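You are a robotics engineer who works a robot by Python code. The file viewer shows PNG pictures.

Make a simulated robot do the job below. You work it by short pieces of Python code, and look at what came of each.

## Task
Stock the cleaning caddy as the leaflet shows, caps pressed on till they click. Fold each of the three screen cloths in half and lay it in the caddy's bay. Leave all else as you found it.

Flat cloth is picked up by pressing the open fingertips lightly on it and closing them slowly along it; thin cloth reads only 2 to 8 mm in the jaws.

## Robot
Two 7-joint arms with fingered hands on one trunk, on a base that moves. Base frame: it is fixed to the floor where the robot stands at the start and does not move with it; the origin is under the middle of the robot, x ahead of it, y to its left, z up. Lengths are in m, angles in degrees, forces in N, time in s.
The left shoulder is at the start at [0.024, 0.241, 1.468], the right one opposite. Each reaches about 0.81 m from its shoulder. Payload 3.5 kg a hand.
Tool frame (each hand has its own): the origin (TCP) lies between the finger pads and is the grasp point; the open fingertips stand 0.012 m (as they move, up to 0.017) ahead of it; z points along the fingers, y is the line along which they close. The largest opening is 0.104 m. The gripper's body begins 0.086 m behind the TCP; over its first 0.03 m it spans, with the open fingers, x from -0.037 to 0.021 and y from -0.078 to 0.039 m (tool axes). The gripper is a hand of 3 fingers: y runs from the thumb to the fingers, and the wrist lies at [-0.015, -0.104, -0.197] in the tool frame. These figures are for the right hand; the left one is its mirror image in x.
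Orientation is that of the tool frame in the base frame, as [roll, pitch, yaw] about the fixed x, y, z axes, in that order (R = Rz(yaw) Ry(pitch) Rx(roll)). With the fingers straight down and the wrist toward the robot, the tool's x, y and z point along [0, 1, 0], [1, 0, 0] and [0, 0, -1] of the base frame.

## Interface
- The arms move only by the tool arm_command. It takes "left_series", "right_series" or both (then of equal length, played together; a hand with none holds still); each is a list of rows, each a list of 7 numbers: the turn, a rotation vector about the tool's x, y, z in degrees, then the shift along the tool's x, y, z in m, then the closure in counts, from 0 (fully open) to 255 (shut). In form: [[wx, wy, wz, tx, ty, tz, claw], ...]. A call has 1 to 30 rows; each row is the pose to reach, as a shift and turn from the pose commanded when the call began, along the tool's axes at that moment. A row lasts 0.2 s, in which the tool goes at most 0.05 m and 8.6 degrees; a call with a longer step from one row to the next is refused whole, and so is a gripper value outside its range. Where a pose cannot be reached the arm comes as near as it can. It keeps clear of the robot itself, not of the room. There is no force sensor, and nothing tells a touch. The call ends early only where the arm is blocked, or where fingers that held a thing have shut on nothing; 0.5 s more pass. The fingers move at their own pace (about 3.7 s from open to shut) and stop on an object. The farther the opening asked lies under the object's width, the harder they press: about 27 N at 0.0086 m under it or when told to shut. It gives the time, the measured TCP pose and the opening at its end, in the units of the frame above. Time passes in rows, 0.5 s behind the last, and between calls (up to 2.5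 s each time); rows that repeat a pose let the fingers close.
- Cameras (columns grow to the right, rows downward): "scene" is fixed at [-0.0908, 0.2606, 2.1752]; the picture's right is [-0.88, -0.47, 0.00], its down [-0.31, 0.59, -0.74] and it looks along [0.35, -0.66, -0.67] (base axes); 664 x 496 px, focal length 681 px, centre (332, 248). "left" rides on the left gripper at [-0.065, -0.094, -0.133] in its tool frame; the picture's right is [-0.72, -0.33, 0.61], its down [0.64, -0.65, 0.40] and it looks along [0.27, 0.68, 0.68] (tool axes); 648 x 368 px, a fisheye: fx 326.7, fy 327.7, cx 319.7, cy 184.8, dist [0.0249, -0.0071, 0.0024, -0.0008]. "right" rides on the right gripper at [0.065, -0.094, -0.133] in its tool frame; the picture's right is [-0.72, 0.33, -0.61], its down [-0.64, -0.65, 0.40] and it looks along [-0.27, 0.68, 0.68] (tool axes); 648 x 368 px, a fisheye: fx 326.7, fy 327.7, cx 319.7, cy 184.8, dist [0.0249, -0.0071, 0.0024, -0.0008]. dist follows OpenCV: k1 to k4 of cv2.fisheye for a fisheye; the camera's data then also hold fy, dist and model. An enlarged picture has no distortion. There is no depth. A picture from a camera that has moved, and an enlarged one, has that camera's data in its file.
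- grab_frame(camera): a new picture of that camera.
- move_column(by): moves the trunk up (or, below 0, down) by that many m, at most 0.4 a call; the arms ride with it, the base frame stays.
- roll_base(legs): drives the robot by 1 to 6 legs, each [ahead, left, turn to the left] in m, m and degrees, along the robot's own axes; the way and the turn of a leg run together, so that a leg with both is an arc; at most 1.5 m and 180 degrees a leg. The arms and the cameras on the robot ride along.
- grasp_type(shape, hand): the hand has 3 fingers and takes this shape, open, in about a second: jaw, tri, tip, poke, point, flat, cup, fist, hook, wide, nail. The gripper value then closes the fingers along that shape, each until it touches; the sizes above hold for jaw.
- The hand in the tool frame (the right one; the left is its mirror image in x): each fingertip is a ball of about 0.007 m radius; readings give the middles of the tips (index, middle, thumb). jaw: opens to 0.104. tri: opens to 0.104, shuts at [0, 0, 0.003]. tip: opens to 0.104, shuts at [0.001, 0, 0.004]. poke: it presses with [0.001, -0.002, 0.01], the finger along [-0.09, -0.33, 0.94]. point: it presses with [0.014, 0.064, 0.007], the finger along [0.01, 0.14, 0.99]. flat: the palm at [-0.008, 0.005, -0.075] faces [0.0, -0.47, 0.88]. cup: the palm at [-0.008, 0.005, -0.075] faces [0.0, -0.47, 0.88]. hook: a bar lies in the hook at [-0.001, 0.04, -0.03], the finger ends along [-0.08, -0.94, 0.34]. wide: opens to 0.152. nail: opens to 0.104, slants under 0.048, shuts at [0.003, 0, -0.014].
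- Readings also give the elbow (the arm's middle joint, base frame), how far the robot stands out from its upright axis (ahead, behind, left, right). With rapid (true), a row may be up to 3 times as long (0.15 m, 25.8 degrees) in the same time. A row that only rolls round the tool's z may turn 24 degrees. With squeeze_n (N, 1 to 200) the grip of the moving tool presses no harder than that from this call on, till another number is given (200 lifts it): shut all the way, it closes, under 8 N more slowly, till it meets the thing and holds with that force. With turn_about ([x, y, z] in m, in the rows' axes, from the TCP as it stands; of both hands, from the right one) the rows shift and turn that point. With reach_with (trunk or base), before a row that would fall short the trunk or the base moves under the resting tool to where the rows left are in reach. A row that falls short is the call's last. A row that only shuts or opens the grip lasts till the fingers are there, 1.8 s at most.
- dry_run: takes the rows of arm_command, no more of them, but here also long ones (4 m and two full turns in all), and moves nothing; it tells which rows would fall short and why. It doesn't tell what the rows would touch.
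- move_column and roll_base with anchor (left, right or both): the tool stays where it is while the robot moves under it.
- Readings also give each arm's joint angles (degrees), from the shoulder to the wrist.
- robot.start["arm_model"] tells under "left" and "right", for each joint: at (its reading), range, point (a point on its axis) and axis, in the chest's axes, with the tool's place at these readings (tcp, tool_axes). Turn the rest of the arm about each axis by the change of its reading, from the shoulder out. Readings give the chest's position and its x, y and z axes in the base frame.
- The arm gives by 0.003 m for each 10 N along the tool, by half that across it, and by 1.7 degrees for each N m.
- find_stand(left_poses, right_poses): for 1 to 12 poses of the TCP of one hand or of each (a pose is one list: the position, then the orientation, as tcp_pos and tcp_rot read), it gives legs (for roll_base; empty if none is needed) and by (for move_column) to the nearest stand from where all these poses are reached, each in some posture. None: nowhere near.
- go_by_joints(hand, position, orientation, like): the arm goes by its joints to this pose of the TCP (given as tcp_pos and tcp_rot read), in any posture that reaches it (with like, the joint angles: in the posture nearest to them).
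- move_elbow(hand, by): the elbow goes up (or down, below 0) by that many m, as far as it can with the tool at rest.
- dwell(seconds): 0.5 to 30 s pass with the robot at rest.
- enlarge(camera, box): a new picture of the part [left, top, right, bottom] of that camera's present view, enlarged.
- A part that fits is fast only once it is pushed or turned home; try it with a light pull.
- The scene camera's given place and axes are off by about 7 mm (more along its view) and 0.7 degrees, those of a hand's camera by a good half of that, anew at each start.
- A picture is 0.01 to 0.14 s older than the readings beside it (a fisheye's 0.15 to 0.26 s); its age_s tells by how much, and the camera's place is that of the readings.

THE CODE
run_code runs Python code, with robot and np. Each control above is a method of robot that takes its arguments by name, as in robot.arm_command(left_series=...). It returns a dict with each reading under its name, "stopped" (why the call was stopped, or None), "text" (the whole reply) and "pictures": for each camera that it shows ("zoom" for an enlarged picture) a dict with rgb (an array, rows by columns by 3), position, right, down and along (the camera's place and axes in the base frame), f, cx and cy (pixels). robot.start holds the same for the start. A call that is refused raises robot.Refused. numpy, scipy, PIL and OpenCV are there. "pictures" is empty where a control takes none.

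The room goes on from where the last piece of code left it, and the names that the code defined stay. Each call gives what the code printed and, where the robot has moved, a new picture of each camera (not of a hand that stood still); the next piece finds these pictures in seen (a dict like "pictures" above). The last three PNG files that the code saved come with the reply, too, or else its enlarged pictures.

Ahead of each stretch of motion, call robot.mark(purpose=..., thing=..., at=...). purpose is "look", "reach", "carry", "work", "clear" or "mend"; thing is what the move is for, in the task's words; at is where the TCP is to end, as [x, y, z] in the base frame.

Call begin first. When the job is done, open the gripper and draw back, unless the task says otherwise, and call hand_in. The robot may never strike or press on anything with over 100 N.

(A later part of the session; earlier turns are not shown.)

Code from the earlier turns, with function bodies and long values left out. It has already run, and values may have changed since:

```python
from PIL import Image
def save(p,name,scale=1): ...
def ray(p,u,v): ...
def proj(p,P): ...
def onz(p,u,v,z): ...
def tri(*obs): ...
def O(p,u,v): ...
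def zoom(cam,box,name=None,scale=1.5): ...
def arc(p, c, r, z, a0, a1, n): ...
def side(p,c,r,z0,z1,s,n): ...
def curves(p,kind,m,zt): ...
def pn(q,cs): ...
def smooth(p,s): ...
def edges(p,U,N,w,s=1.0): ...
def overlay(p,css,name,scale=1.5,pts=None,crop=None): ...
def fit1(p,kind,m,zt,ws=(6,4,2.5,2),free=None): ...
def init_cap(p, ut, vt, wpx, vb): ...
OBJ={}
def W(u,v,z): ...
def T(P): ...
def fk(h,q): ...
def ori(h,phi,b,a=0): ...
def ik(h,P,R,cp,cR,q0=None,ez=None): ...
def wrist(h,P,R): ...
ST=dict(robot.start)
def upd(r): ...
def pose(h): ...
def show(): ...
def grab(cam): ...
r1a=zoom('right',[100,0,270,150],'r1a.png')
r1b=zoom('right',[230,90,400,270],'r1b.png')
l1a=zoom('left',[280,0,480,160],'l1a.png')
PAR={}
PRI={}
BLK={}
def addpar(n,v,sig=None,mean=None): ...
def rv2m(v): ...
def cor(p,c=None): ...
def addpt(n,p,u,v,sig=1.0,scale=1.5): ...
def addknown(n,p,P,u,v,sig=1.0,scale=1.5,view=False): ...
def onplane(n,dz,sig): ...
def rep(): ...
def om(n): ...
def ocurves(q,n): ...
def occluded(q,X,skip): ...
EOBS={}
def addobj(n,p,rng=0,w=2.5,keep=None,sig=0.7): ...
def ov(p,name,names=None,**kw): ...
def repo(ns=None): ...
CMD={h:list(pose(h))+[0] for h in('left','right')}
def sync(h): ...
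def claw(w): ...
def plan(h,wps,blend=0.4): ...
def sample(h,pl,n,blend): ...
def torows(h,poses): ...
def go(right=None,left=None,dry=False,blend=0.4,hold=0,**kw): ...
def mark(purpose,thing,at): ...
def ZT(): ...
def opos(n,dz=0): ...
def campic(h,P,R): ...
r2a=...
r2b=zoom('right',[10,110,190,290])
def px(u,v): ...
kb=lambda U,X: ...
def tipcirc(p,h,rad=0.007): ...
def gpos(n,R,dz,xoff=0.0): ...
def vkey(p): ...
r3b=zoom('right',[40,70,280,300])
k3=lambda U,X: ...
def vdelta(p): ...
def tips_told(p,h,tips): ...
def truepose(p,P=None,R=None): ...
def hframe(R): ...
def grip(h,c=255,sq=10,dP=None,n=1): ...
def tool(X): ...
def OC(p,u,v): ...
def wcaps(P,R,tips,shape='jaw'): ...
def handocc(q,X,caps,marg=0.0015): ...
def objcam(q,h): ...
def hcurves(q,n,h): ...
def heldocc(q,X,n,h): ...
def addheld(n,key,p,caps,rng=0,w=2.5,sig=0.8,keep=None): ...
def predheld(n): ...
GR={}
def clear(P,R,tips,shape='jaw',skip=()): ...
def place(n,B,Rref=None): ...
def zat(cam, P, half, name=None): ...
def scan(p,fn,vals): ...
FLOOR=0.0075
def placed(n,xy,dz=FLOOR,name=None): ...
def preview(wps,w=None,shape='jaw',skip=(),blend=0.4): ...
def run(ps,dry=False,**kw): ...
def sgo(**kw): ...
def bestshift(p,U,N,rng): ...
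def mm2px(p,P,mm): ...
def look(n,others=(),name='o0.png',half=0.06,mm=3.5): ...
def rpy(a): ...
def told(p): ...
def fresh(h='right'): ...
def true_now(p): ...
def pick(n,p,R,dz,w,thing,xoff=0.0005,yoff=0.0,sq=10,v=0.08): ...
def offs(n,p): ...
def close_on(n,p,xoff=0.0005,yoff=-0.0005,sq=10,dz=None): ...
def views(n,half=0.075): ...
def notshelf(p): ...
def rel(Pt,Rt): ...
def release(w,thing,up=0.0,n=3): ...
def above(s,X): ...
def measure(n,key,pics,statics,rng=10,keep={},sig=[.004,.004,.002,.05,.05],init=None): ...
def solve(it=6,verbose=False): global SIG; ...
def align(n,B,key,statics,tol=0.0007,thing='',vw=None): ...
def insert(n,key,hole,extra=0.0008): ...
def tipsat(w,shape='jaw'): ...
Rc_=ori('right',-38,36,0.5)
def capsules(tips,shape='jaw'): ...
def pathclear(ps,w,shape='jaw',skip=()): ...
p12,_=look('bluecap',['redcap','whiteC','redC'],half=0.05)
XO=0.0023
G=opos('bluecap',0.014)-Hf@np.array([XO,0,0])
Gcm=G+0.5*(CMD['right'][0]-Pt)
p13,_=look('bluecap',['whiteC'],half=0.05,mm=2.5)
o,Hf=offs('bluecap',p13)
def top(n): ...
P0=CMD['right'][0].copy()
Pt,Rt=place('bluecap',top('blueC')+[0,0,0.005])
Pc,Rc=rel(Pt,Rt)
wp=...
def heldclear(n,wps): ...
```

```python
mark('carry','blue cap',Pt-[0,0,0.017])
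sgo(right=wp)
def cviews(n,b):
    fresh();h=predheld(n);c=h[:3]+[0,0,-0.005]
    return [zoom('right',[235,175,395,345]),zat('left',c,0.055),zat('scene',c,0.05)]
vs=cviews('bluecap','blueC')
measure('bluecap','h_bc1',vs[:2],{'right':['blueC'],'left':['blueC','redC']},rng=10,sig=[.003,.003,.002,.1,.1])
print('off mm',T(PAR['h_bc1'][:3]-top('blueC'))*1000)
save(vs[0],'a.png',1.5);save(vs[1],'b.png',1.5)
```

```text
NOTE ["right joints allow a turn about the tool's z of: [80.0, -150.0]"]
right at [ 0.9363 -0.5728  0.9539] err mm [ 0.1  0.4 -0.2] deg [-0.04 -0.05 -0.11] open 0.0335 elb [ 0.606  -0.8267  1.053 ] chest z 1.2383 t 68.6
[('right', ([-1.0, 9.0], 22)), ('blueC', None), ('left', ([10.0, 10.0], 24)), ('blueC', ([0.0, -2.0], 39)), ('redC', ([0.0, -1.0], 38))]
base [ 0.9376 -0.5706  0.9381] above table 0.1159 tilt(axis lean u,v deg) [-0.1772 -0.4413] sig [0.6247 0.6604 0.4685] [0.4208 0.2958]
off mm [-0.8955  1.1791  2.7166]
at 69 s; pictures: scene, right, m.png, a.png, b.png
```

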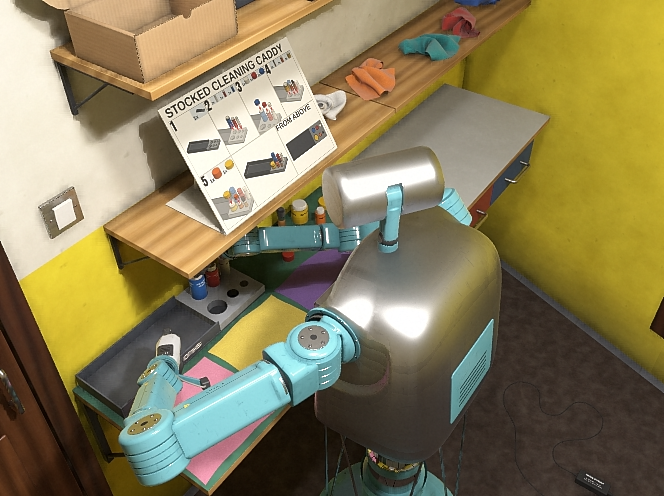

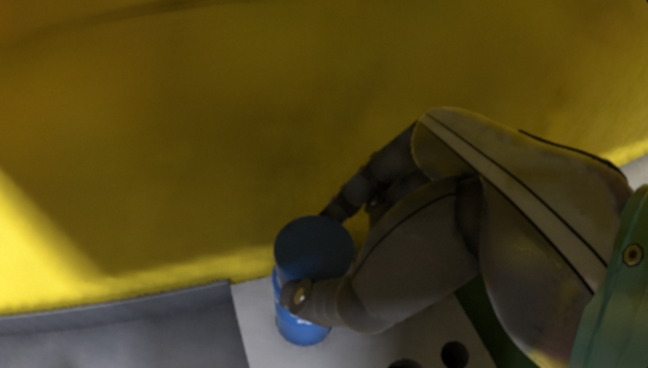

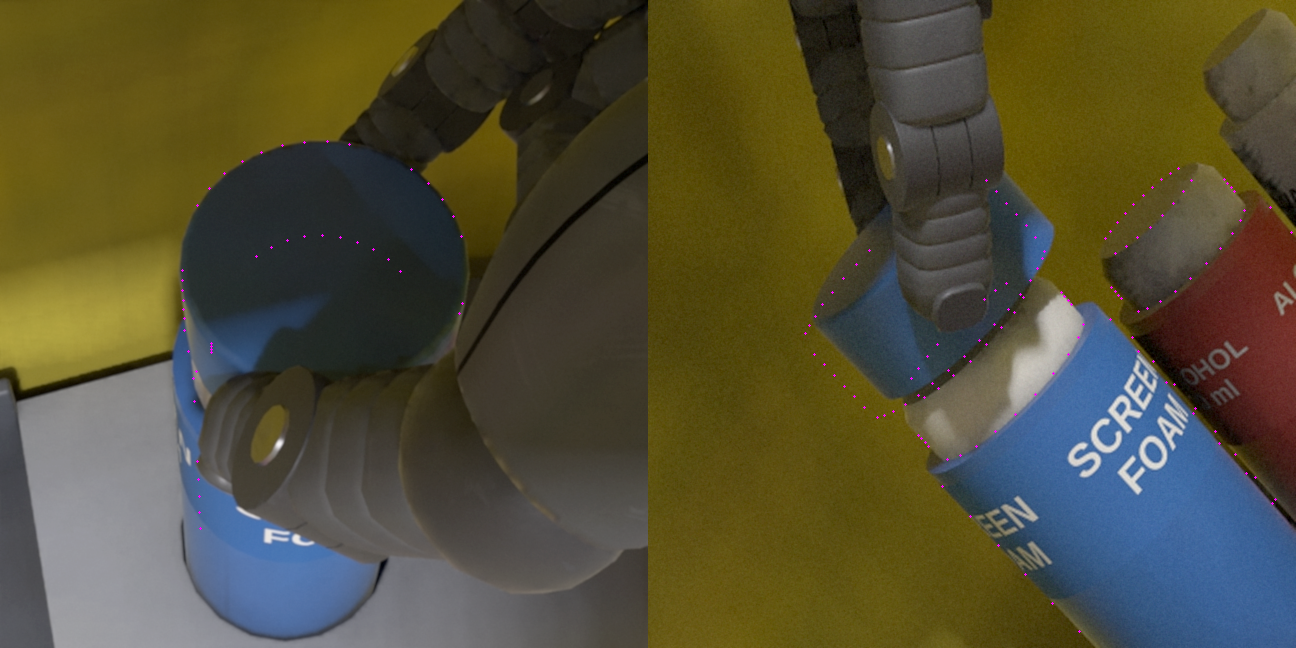

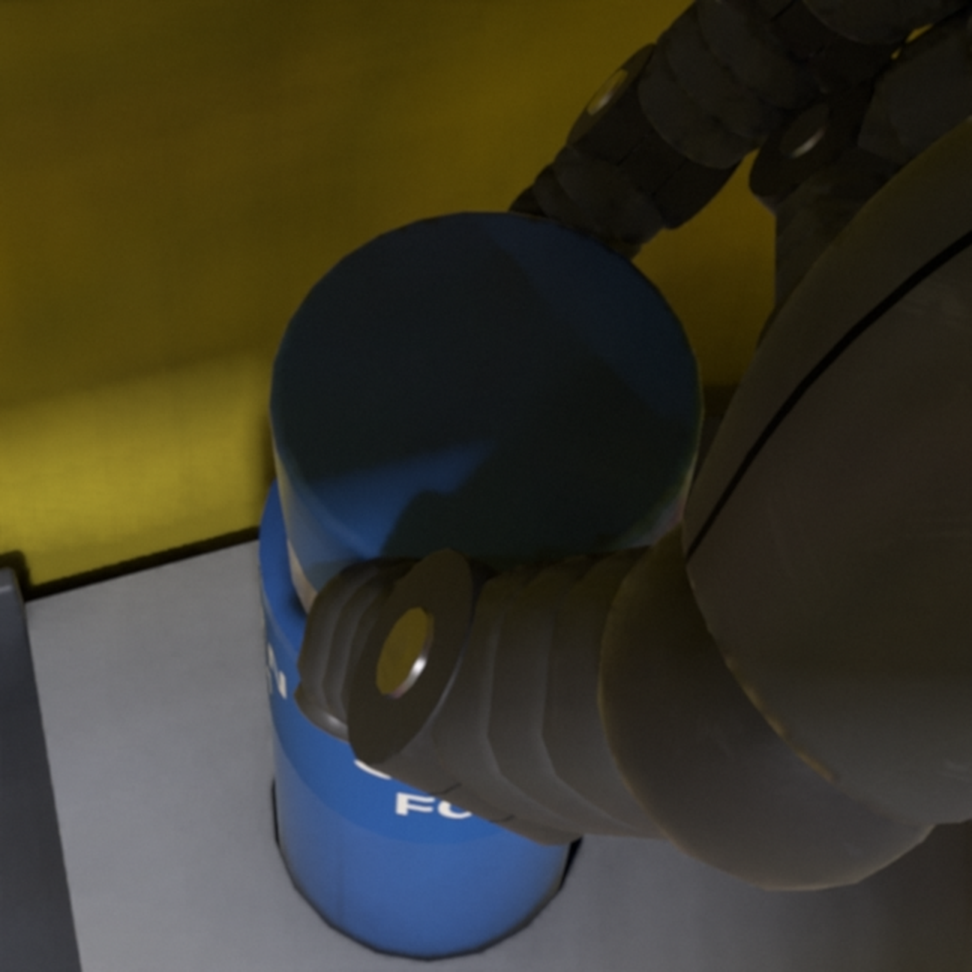

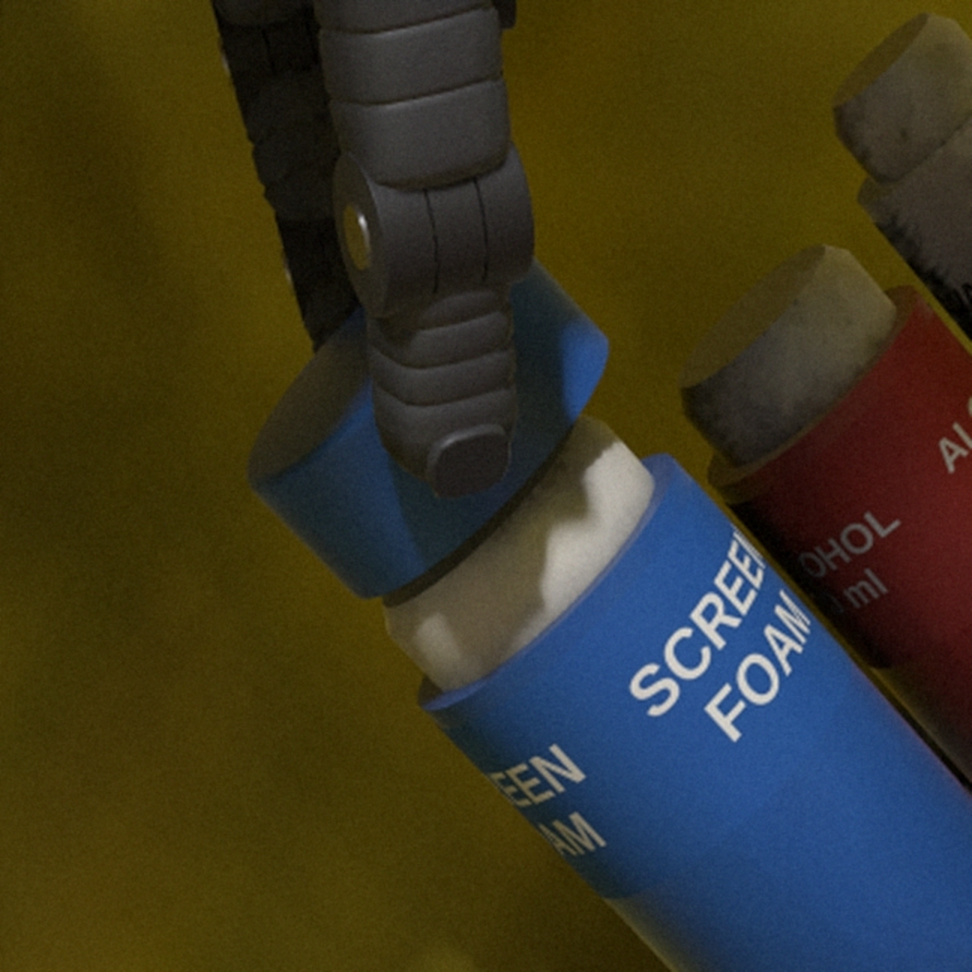

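```python
def unmeasure(key):
    for k_ in [k_ for k_ in BLK if key in BLK[k_][0]]: del BLK[k_]
    PAR.pop(key,None);PRI.pop(key,None)
unmeasure('h_bc1')
init=np.r_[top('blueC')+[0,0,0.005]+hframe(Rc_)@np.array([-0.002,0,0]),0,0]
_curves=curves
def curves(p,kind,m,zt):
    if kind=='cap':
        c=m[:2];R,H=m[2:4]
        return [arc(p,c,R,zt,-80,80,28),side(p,c,R,zt+.001,zt+H-.002,1,12),side(p,c,R,zt+.001,zt+H-.002,-1,12),arc(p,c,R-.0004,zt+H-.0003,100,260,28)]
    return _curves(p,kind,m,zt)
# keep old blocks on the old sampling
for (nn,i),(p,kp,E) in list(EOBS.items()):
    if OBJ[nn]['kind']=='cap' and ('ob',nn,i) in BLK:
        g=OBJ[nn].get('gone');OBJ[nn]['gone']=False
        del BLK[('ob',nn,i)]
        if p['cam']=='scene' or p in () or any(p is x for x in (r1a,l1a,r1b,r2a,r2b,r3b)):
            hide={o:OBJ[o].get('gone') for o in OBJ}
            for o in OBJ: OBJ[o]['gone']=o.endswith('C')
            addobj(nn,p,w=2,keep=kp,sig=0.9)
            for o in OBJ: OBJ[o]['gone']=hide[o]
        OBJ[nn]['gone']=g
measure('bluecap','h_bc1',vs[:2],{'right':['hblue'],'left':['blueC','redC']},rng=12,sig=[.003,.003,.002,.1,.1],init=init)
print('off mm',T(PAR['h_bc1'][:3]-top('blueC'))*1000);repo(['blueC','hblue','redC','hred'])
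```

```text
[('right', ([-12.0, 10.0], 25)), ('hblue', None), ('left', ([12.0, 3.0], 51)), ('blueC', ([0.0, 0.0], 39)), ('redC', ([0.0, -1.0], 38))]
base [ 0.9363 -0.574   0.939 ] above table 0.1167 tilt(axis lean u,v deg) [-1.408   2.0146] sig [0.6232 0.6724 0.4664] [0.2862 0.2759]
off mm [-2.0684 -2.5774  3.5134]
blueC [ 0.9383 -0.5714] [0.0211 0.0938 0.0179 0.0157 0.1057] [0.5135 0.5443]
hblue [ 0.9381 -0.5715] [0.0219] [0.3794 0.3657]
redC [ 0.9388 -0.6266] [0.0175 0.0789 0.0143 0.0123 0.0909] [0.3694 0.3516]
hred [ 0.9385 -0.6264] [0.0185] [0.3779 0.3601]
at 69 s; pictures: m.png
```

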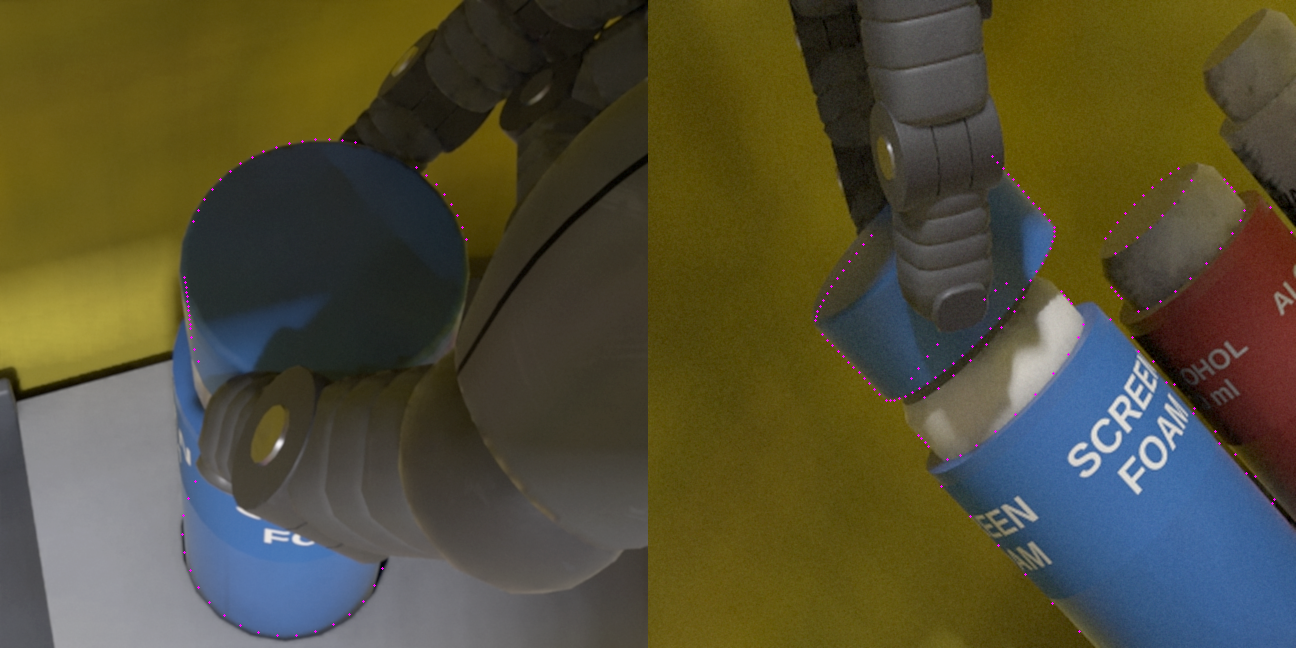

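```python
def occluded(q,X,skip):
    o=q['position'];occ=np.zeros(len(X),bool)
    for n,ob in OBJ.items():
        if n==skip or ob['kind']=='hole' or ob.get('gone'): continue
        m=om(n);H=m[-1]+PAR['zt'][0]+ob.get('dz',0);R=m[2]+(0.004 if ob['kind']=='brush' else 0.0012)
        if skip=='h'+n[:-1]: R=m[2]+0.0002
        d=X-o;dd=d[:,:2];e=m[:2]-o[:2];t=(dd@e)/(dd*dd).sum(1);dist=np.linalg.norm(dd*t[:,None]-e,axis=1)
        dt=np.sqrt(np.maximum(R*R-dist*dist,0))/np.linalg.norm(dd,axis=1)
        t1=np.minimum(t+dt,1.0)
        occ|=(dist<R)&(t-dt<1)&(o[2]+d[:,2]*t1<H+.001)
    return occ
rx=zoom('right',[200,240,480,368])
init=PAR['h_bc1'].copy();unmeasure('h_bc1')
measure('bluecap','h_bc1',vs[:2],{'right':['hblue'],'left':['blueC','redC']},rng=5,sig=[.003,.003,.002,.1,.1],init=init)
caps=wcaps(*pose('right'),ST['right_fingertips'],'tip')
for rg in(8,0):
    for s in('horange','hbrush'): print(addobj(s,rx,rng=rg,keep=lambda U,X:~handocc(cor(rx),X,caps,0.003)))
    solve(4)
measure('bluecap','h_bc1',vs[:2],{'right':['hblue'],'left':['blueC','redC']},rng=2)
print('off mm',T(PAR['h_bc1'][:3]-top('blueC'))*1000,vdelta(vs[0]),vdelta(vs[1]));ov(rx,'a.png',['horange','hbrush','hblue'])
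```

```text
[('right', ([-5.0, 2.0], 35)), ('hblue', ([-2.0, 4.0], 14)), ('left', ([0.0, 0.0], 58)), ('blueC', ([0.0, 0.0], 37)), ('redC', ([0.0, -1.0], 38))]
base [ 0.9359 -0.5736  0.9394] above table 0.1171 tilt(axis lean u,v deg) [-2.3487  2.5607] sig [0.4058 0.3968 0.4488] [0.272  0.2671]
(array([ 0., -1.]), 36)
(array([0., 0.]), 36)
(array([0., 0.]), 36)
(array([0., 0.]), 36)
[('right', ([0.0, 0.0], 38)), ('hblue', ([0.0, 1.0], 14)), ('left', ([0.0, 0.0], 56)), ('blueC', ([0.0, 0.0], 37)), ('redC', ([0.0, -1.0], 38))]
base [ 0.9357 -0.5734  0.9397] above table 0.1176 tilt(axis lean u,v deg) [-3.3921  3.3021] sig [0.3983 0.3858 0.4481] [0.2638 0.2665]
off mm [-2.6672 -1.9692  4.3674] (array([-0.8933, -1.9874, -0.2453]), array([-0.1133,  0.0295, -0.151 ])) (array([-0.3431,  0.4974, -0.0551]), array([-0.0161,  0.0129,  0.0076]))
at 69 s; pictures: m.png, a.png
```

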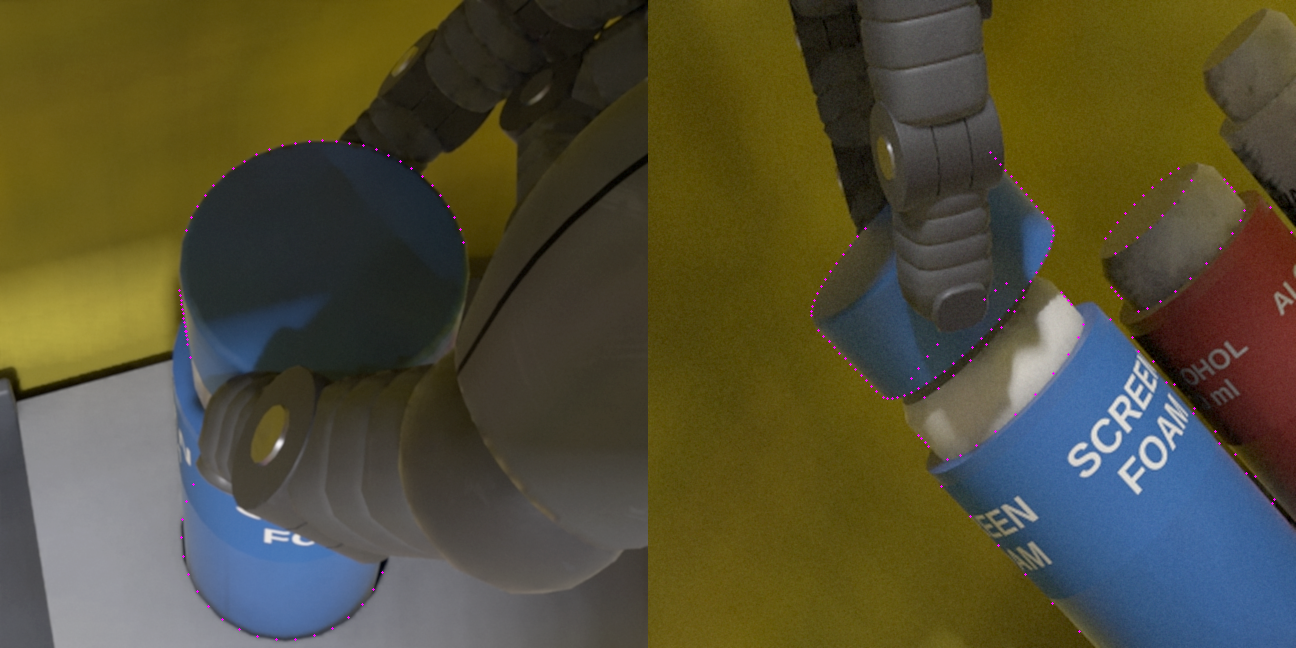

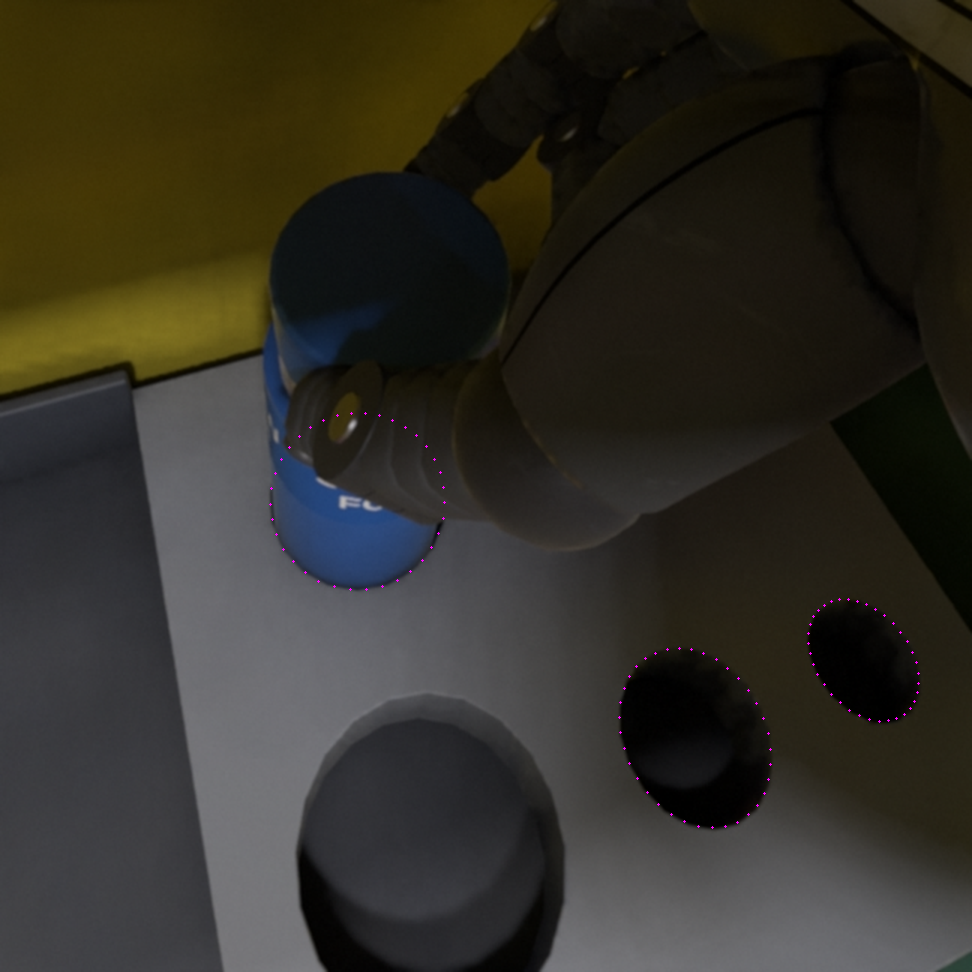

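```python
for i in range(3): measure('bluecap','h_bc1',vs[:2],{'right':['hblue'],'left':['blueC','redC']},rng=0)
print('off mm',T(PAR['h_bc1'][:3]-top('blueC'))*1000)
lz=zat('left',PAR['h_bc1'][:3]+[0,0,0.005],0.03)
def gam(name,g=0.6):
    o=Image.open(name);Image.fromarray((255*(np.array(o)/255)**g).astype('uint8')).save(name)
overlay(lz,hcurves(cor(lz),'bluecap',PAR['h_bc1']),'a.png');gam('a.png')
overlay(vs[0],hcurves(cor(vs[0]),'bluecap',PAR['h_bc1']),'b.png');gam('b.png')
```

```text
[('right', ([0.0, 0.0], 40)), ('hblue', ([0.0, 0.0], 15)), ('left', ([0.0, 0.0], 61)), ('blueC', ([0.0, 0.0], 36)), ('redC', ([0.0, 0.0], 38))]
base [ 0.9357 -0.5734  0.9398] above table 0.1176 tilt(axis lean u,v deg) [-3.5525  3.4618] sig [0.3987 0.3864 0.4482] [0.2689 0.2696]
[('right', ([0.0, 0.0], 40)), ('hblue', ([0.0, 0.0], 15)), ('left', ([0.0, 0.0], 61)), ('blueC', ([0.0, 0.0], 36)), ('redC', ([0.0, 0.0], 38))]
base [ 0.9357 -0.5734  0.9398] above table 0.1176 tilt(axis lean u,v deg) [-3.547   3.4315] sig [0.3987 0.3864 0.4482] [0.2687 0.27  ]
[('right', ([0.0, 0.0], 40)), ('hblue', ([0.0, 0.0], 15)), ('left', ([0.0, 0.0], 61)), ('blueC', ([0.0, 0.0], 36)), ('redC', ([0.0, 0.0], 38))]
base [ 0.9357 -0.5734  0.9398] above table 0.1176 tilt(axis lean u,v deg) [-3.5552  3.4281] sig [0.3987 0.3864 0.4482] [0.2686 0.2699]
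off mm [-2.6812 -1.9706  4.4257]
at 69 s; pictures: m.png, a.png, b.png
```

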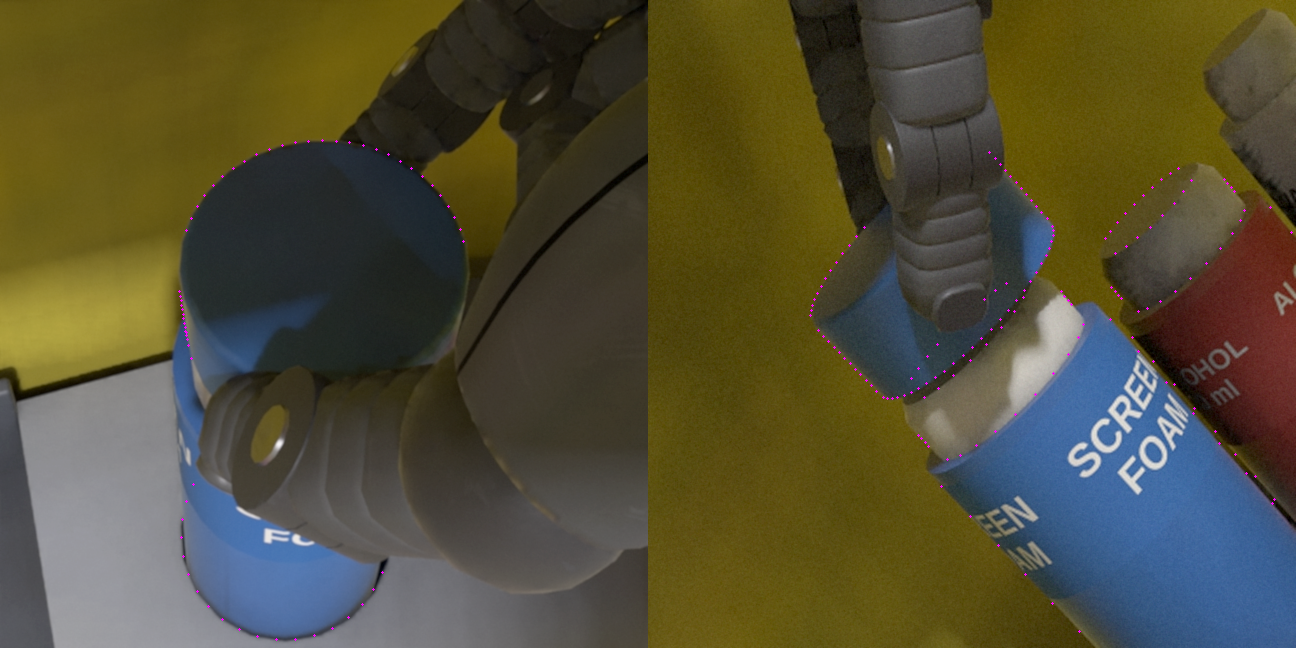

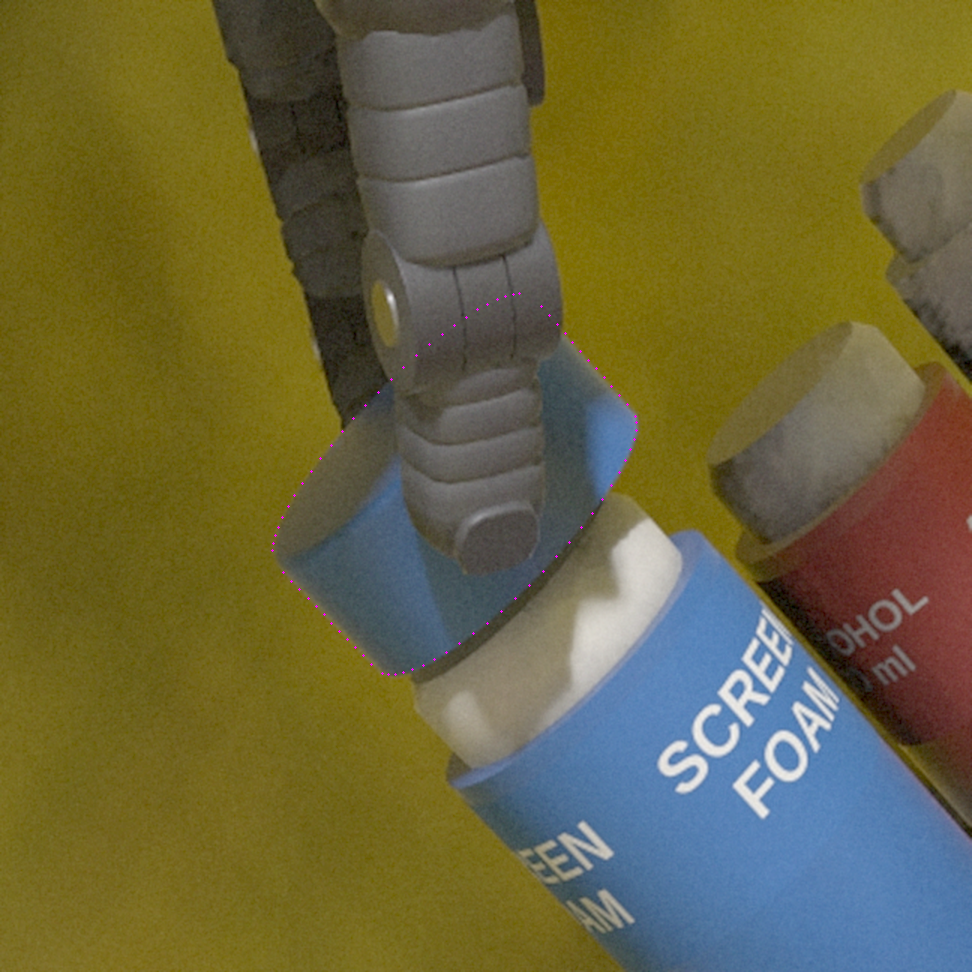

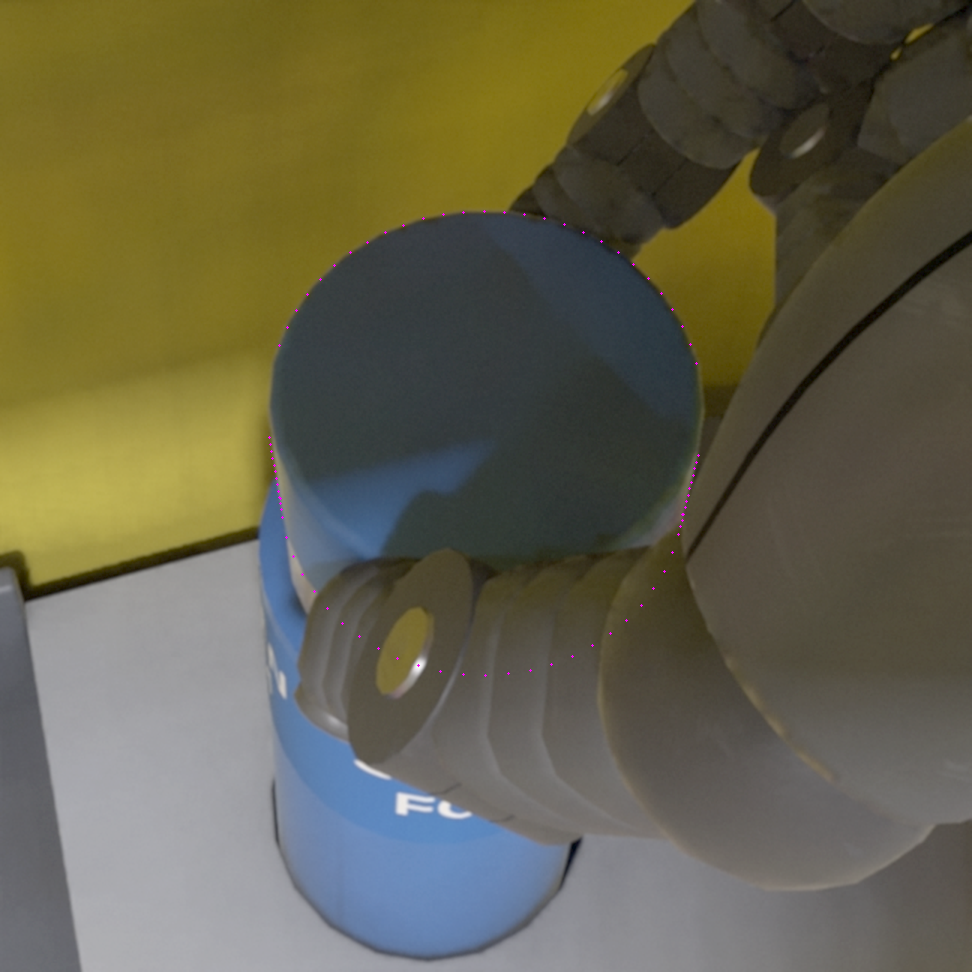

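```python
Pt,Rt=place('bluecap',top('blueC')+[0,0,0.0018]);Pc,Rc=rel(Pt,Rt)
print(clear(Pt,Rt,tipsat(0.036,'tip'),'tip'))
mark('carry','blue cap',Pt-[0,0,0.014])
go(right=[dict(P=Pc,R=Rc,t=0.4)],blend=0.2)
def mcap(n,b,key,others,holes_,rng=12):
    fresh();h=predheld(n);c=h[:3]+[0,0,-0.003]
    vs=[zoom('right',[235,175,395,350]),zat('left',c,0.055)]
    rx=zoom('right',[150,220,500,368]);caps=wcaps(*pose('right'),ST['right_fingertips'],ST['right_shape'])
    if key not in PAR: addpar(key,h,[.003,.003,.003,.1,.1])
    for rg in(8,0):
        for s in holes_: addobj(s,rx,rng=rg,keep=lambda U,X,s=s:~handocc(cor(rx),X,caps,0.003)&~heldocc(cor(rx),X,n,PAR[key])&above(s,X))
        solve(3)
    # start from the corrected hand pose
    Ptr,Rtr=true_now(rx);P,R=pose('right')
    if n in GT:
        ax=Rtr@GT[n][1];PAR[key][:]=np.r_[Ptr+Rtr@GT[n][0],np.cross([0,0,1],ax)[:2]]
    else: PAR[key][:3]+=Ptr-P
    st={'right':['h'+b[:-1]],'left':[b]+others}
    import io,contextlib
    with contextlib.redirect_stdout(io.StringIO()):
        measure(n,key,vs,st,rng=rng);measure(n,key,vs,st,rng=3)
    measure(n,key,vs,st,rng=0)
    Ptr,Rtr=true_now(rx);h=PAR[key];GT[n]=(Rtr.T@(h[:3]-Ptr),Rtr.T@rv2m([h[3],h[4],0])[:,2])
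    print('off from neck top mm',T(h[:3]-top(b))*1000,'above shoulder',round((h[2]-ZT()-FLOOR-om(b)[3])*1000,2),'view',vdelta(rx)[0])
    return vs
GT={}
Ptr,Rtr=true_now(vs[0]);h=PAR['h_bc1'];GT['bluecap']=(Rtr.T@(h[:3]-Ptr),Rtr.T@rv2m([h[3],h[4],0])[:,2])
vs=mcap('bluecap','blueC','h_bc2',['redC'],['horange','hbrush','hyellow'])
```

```text
{'wall': 13.4, 'blueC': 6.4, 'redC': 34.8, 'shelf': np.float64(16.8)}
NOTE ["right joints allow a turn about the tool's z of: [70.0, -140.0]"]
right at [ 0.9404 -0.572   0.9508] err mm [ 0.6  0.  -0.6] deg [ 0.11 -0.19 -0.11] open 0.0335 elb [ 0.6078 -0.8254  1.055 ] chest z 1.2383 t 69.5
[('right', ([0.0, 0.0], 43)), ('hblue', ([0.0, 0.0], 8)), ('left', ([0.0, 0.0], 62)), ('blueC', ([0.0, 0.0], 37)), ('redC', ([0.0, 0.0], 37))]
base [ 0.9403 -0.57    0.9379] above table 0.1158 tilt(axis lean u,v deg) [-0.191   0.1017] sig [0.3869 0.3731 0.4388] [0.2423 0.224 ]
off from neck top mm [1.9209 1.4806 2.5741] above shoulder 14.5 view [-0.1269  0.1413  1.4324]
at 70 s; pictures: scene, right, m.png
```

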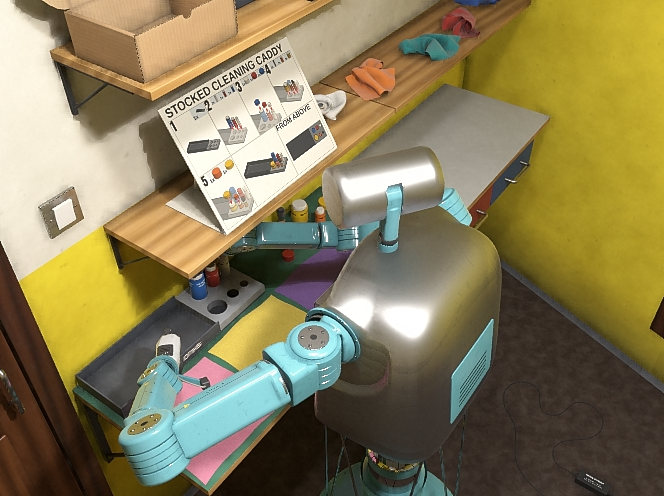

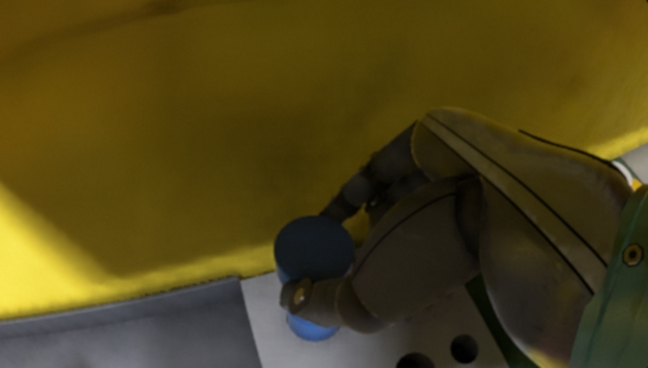

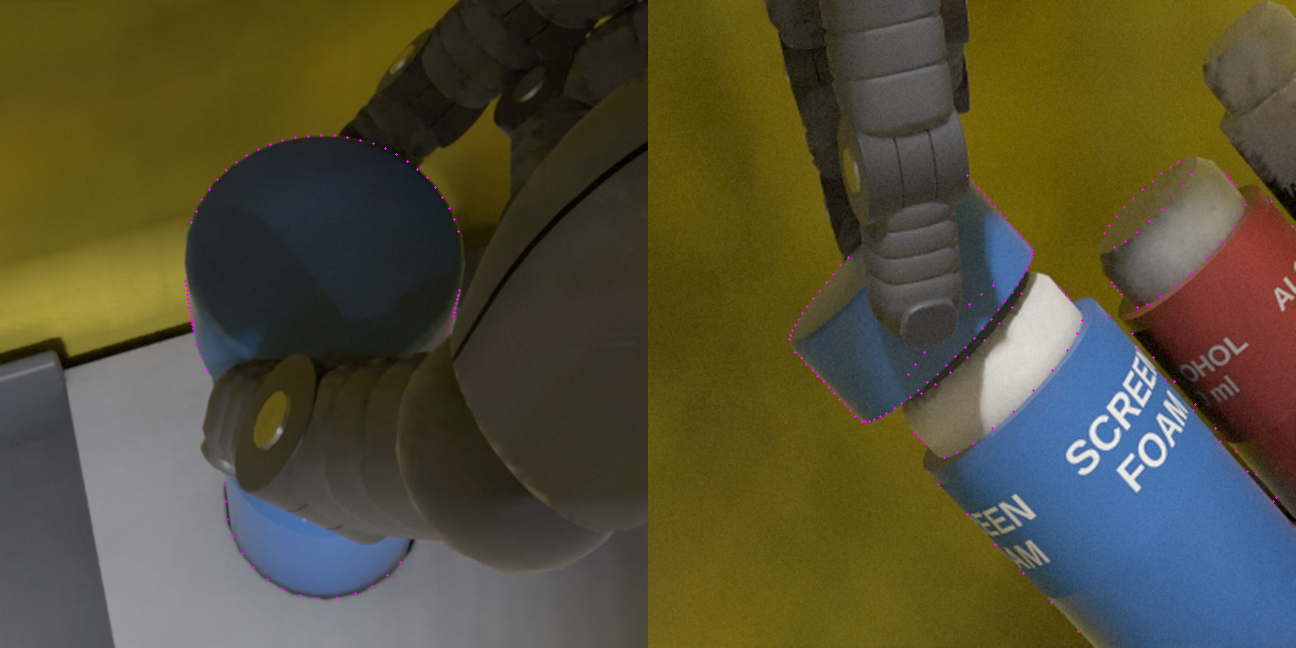

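```python
def shift_to(key,B,t=0.2):
    P,R,c=CMD['right'];d=B-PAR[key][:3];print('shift',T(d)*1000)
    go(right=[dict(P=P+d,t=t)],blend=0.2)
shift_to('h_bc2',top('blueC')+[0,0,0.001])
vs=mcap('bluecap','blueC','h_bc3',['redC'],['horange','hbrush','hyellow'])
```

```text
shift [-1.9209 -1.4806 -1.5741]
NOTE ["right joints allow a turn about the tool's z of: [70.0, -140.0]"]
right at [ 0.9382 -0.5734  0.9492] err mm [ 0.4  0.1 -0.7] deg [ 0.19 -0.26 -0.11] open 0.0335 elb [ 0.6061 -0.8277  1.053 ] chest z 1.2383 t 70.2
[('right', ([0.0, 0.0], 42)), ('hblue', ([0.0, 0.0], 9)), ('left', ([0.0, 0.0], 35)), ('blueC', ([0.0, 0.0], 32)), ('redC', ([0.0, 0.0], 38))]
base [ 0.9385 -0.5703  0.9359] above table 0.1137 tilt(axis lean u,v deg) [-0.3988 -0.6665] sig [0.3993 0.3735 0.4789] [0.4246 0.6189]
off from neck top mm [0.19   1.1928 0.5253] above shoulder 12.45 view [0.3895 0.5074 0.6076]
at 70 s; pictures: scene, m.png
```

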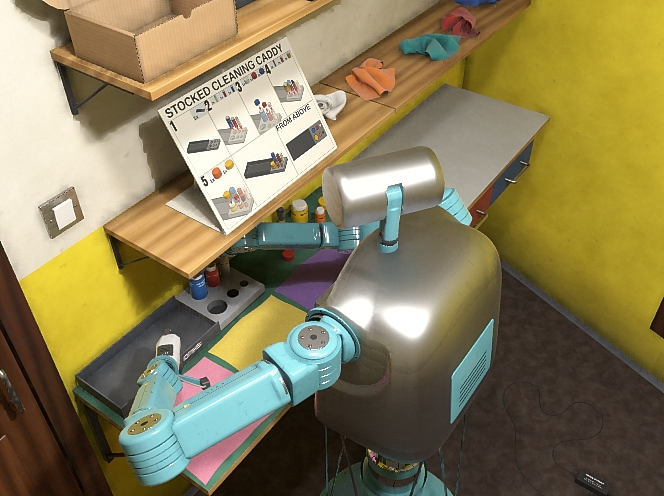

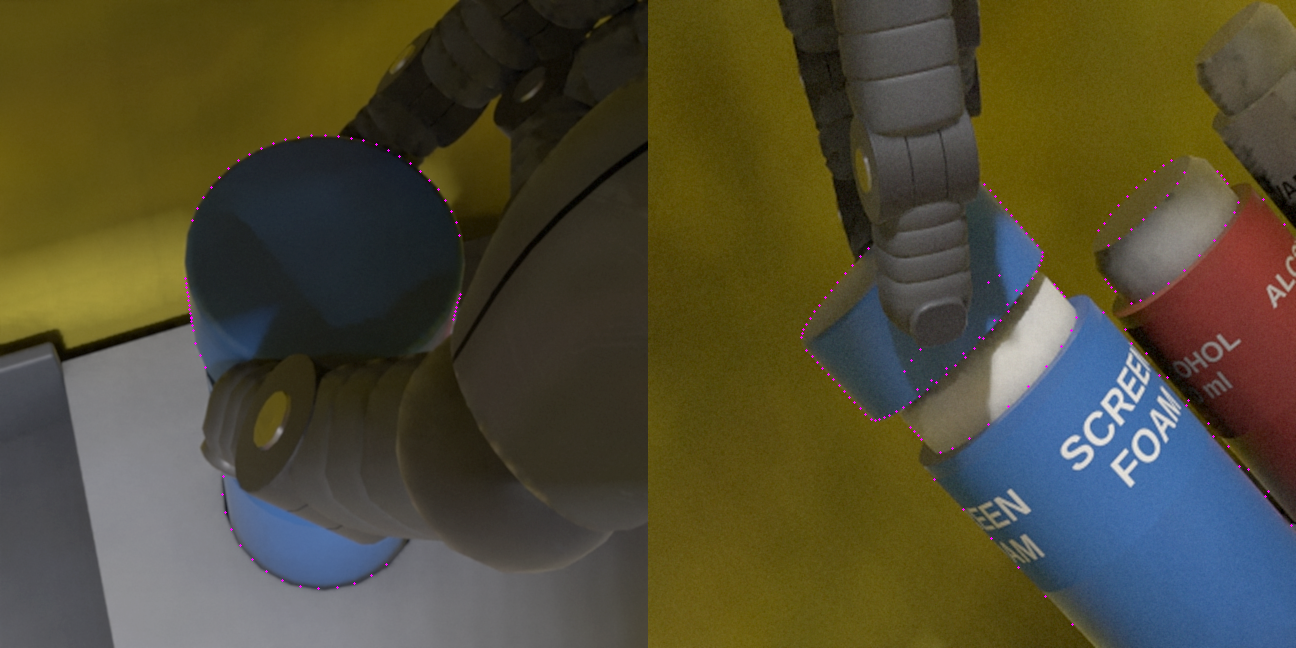

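```python
P,R,c=CMD['right'];d=top('blueC')-PAR['h_bc3'][:3]
mark('work','blue cap',P-[0,0,0.0125])
go(right=[dict(P=P+[d[0],d[1],-0.001],t=0.2),dict(P=P+[d[0],d[1],-0.0145],v=0.025)])
print(ST['right_fingertips'])
def side_look(b,name='a.png'):
    l=zat('left',opos(b,FLOOR+om(b)[3]),0.04);save(l,name,1.3);gam(name,0.7);return l
l=side_look('blueC')
```

```text
NOTE ["right joints allow a turn about the tool's z of: [70.0, -140.0]"]
right at [ 0.9383 -0.5747  0.9375] err mm [ 0.7 -0.   2.1] deg [ 0.16 -0.45 -0.13] open 0.0327 elb [ 0.6031 -0.8281  1.048 ] chest z 1.2384 t 71.6
[[0.0004, 0.0223, 0.0033], [-0.0084, -0.0027, -0.0575], [0.0002, -0.0261, 0.0031]]
at 72 s; pictures: scene, right, a.png
```

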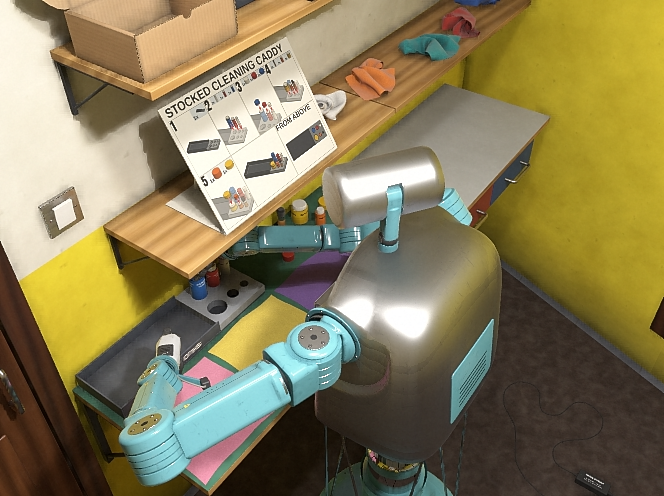

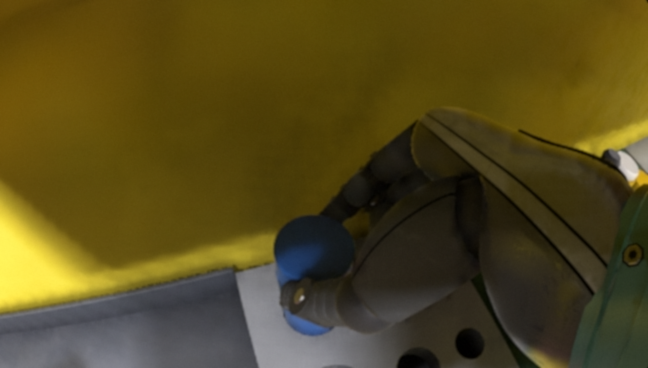

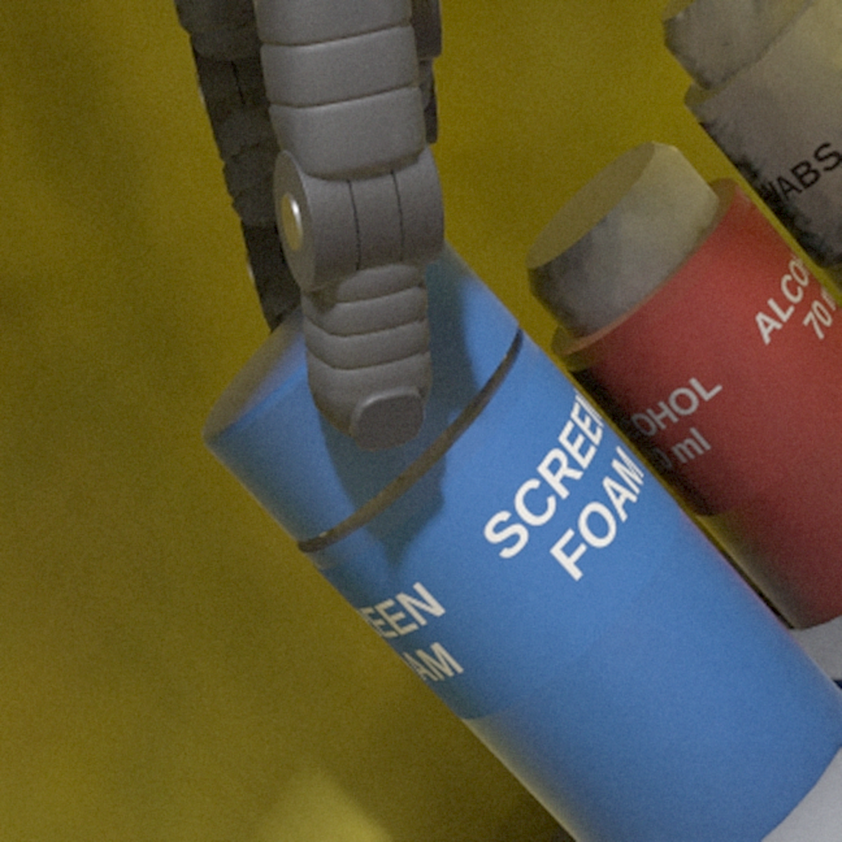

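```python
P,R,c=CMD['right'];Hf=hframe(R)
go(right=[dict(P=P+Hf@np.array([0.0005,0,-0.0055]),v=0.012)],blend=0.2,squeeze_n=27)
print(ST['right_fingertips']);l=side_look('blueC')
```

```text
NOTE ["right joints allow a turn about the tool's z of: [70.0, -130.0]"]
right at [ 0.9382 -0.5747  0.935 ] err mm [ 0.3 -0.4  5.1] deg [ 0.28 -0.76 -0.15] open 0.0316 elb [ 0.601  -0.8274  1.047 ] chest z 1.2384 t 72.7
[[0.0031, 0.0223, 0.0033], [-0.0084, -0.0027, -0.0575], [0.0016, -0.0247, 0.0027]]
at 73 s; pictures: scene, a.png
```

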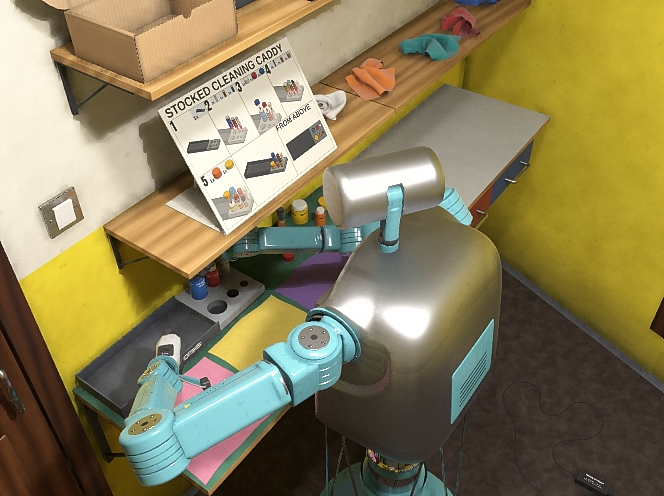

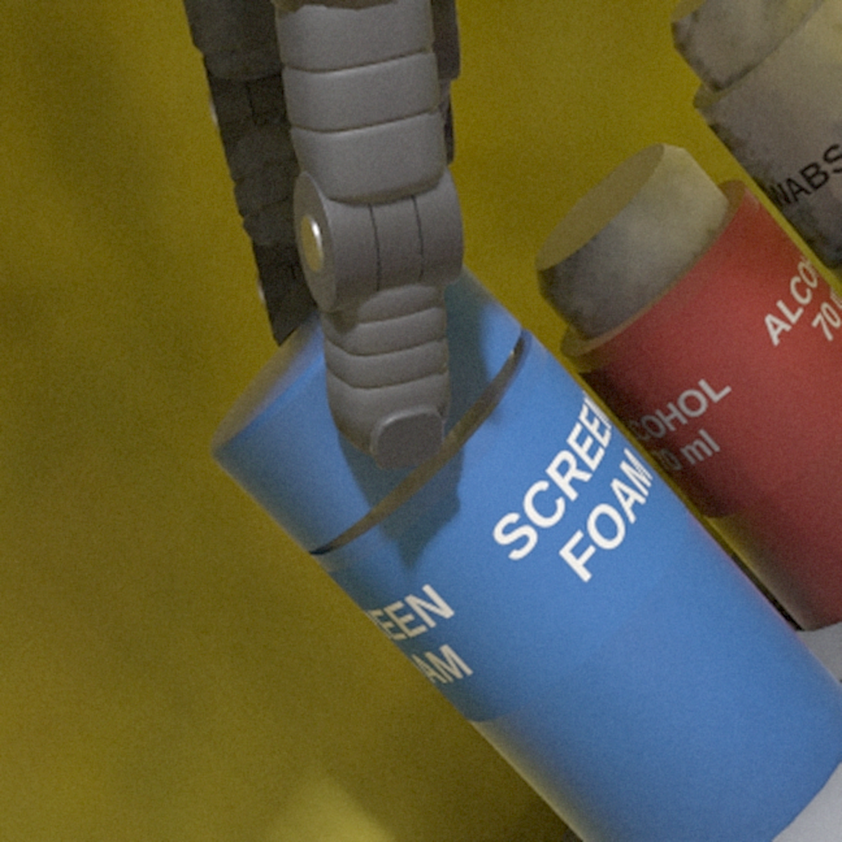

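```python
fresh()
addpar('h_bc4',np.r_[opos('blueC',FLOOR+om('blueC')[3]+0.001),0,0],[.002,.002,.003,.1,.1])
vs=[zoom('right',[235,175,395,350]),zat('left',PAR['h_bc4'][:3],0.04)]
st={'right':['hblue'],'left':['redC']}
rx=zoom('right',[150,220,500,368]);caps=wcaps(*pose('right'),ST['right_fingertips'],'tip')
for rg in(8,0):
    for s in('horange','hbrush'): addobj(s,rx,rng=rg,keep=lambda U,X:~handocc(cor(rx),X,caps,0.003))
    solve(3)
g_=GR['bluecap']
for rg in(8,2,0): measure('bluecap','h_bc4',vs,st,rng=rg)
print((PAR['h_bc4'][2]-ZT()-FLOOR-om('blueC')[3])*1000)
```

```text
[('right', ([-5.0, 0.0], 34)), ('hblue', ([-1.0, 1.0], 10)), ('left', ([0.0, 2.0], 17)), ('redC', ([1.0, -2.0], 38))]
base [ 0.9387 -0.5709  0.9243] above table 0.1022 tilt(axis lean u,v deg) [ 1.1854 -0.7229] sig [0.4379 0.3711 0.5109] [0.4393 0.852 ]
[('right', ([0.0, 0.0], 35)), ('hblue', ([-1.0, 0.0], 10)), ('left', ([0.0, 0.0], 18)), ('redC', ([0.0, 0.0], 38))]
base [ 0.9387 -0.5709  0.9243] above table 0.1022 tilt(axis lean u,v deg) [ 1.1773 -0.783 ] sig [0.4383 0.371  0.5115] [0.4387 0.8535]
[('right', ([0.0, 0.0], 35)), ('hblue', ([0.0, 0.0], 10)), ('left', ([0.0, 0.0], 18)), ('redC', ([0.0, 0.0], 38))]
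base [ 0.9387 -0.5709  0.9243] above table 0.1022 tilt(axis lean u,v deg) [ 1.1731 -0.7442] sig [0.4392 0.3711 0.512 ] [0.4394 0.8569]
0.9442650530642749
at 73 s; pictures: m.png
```

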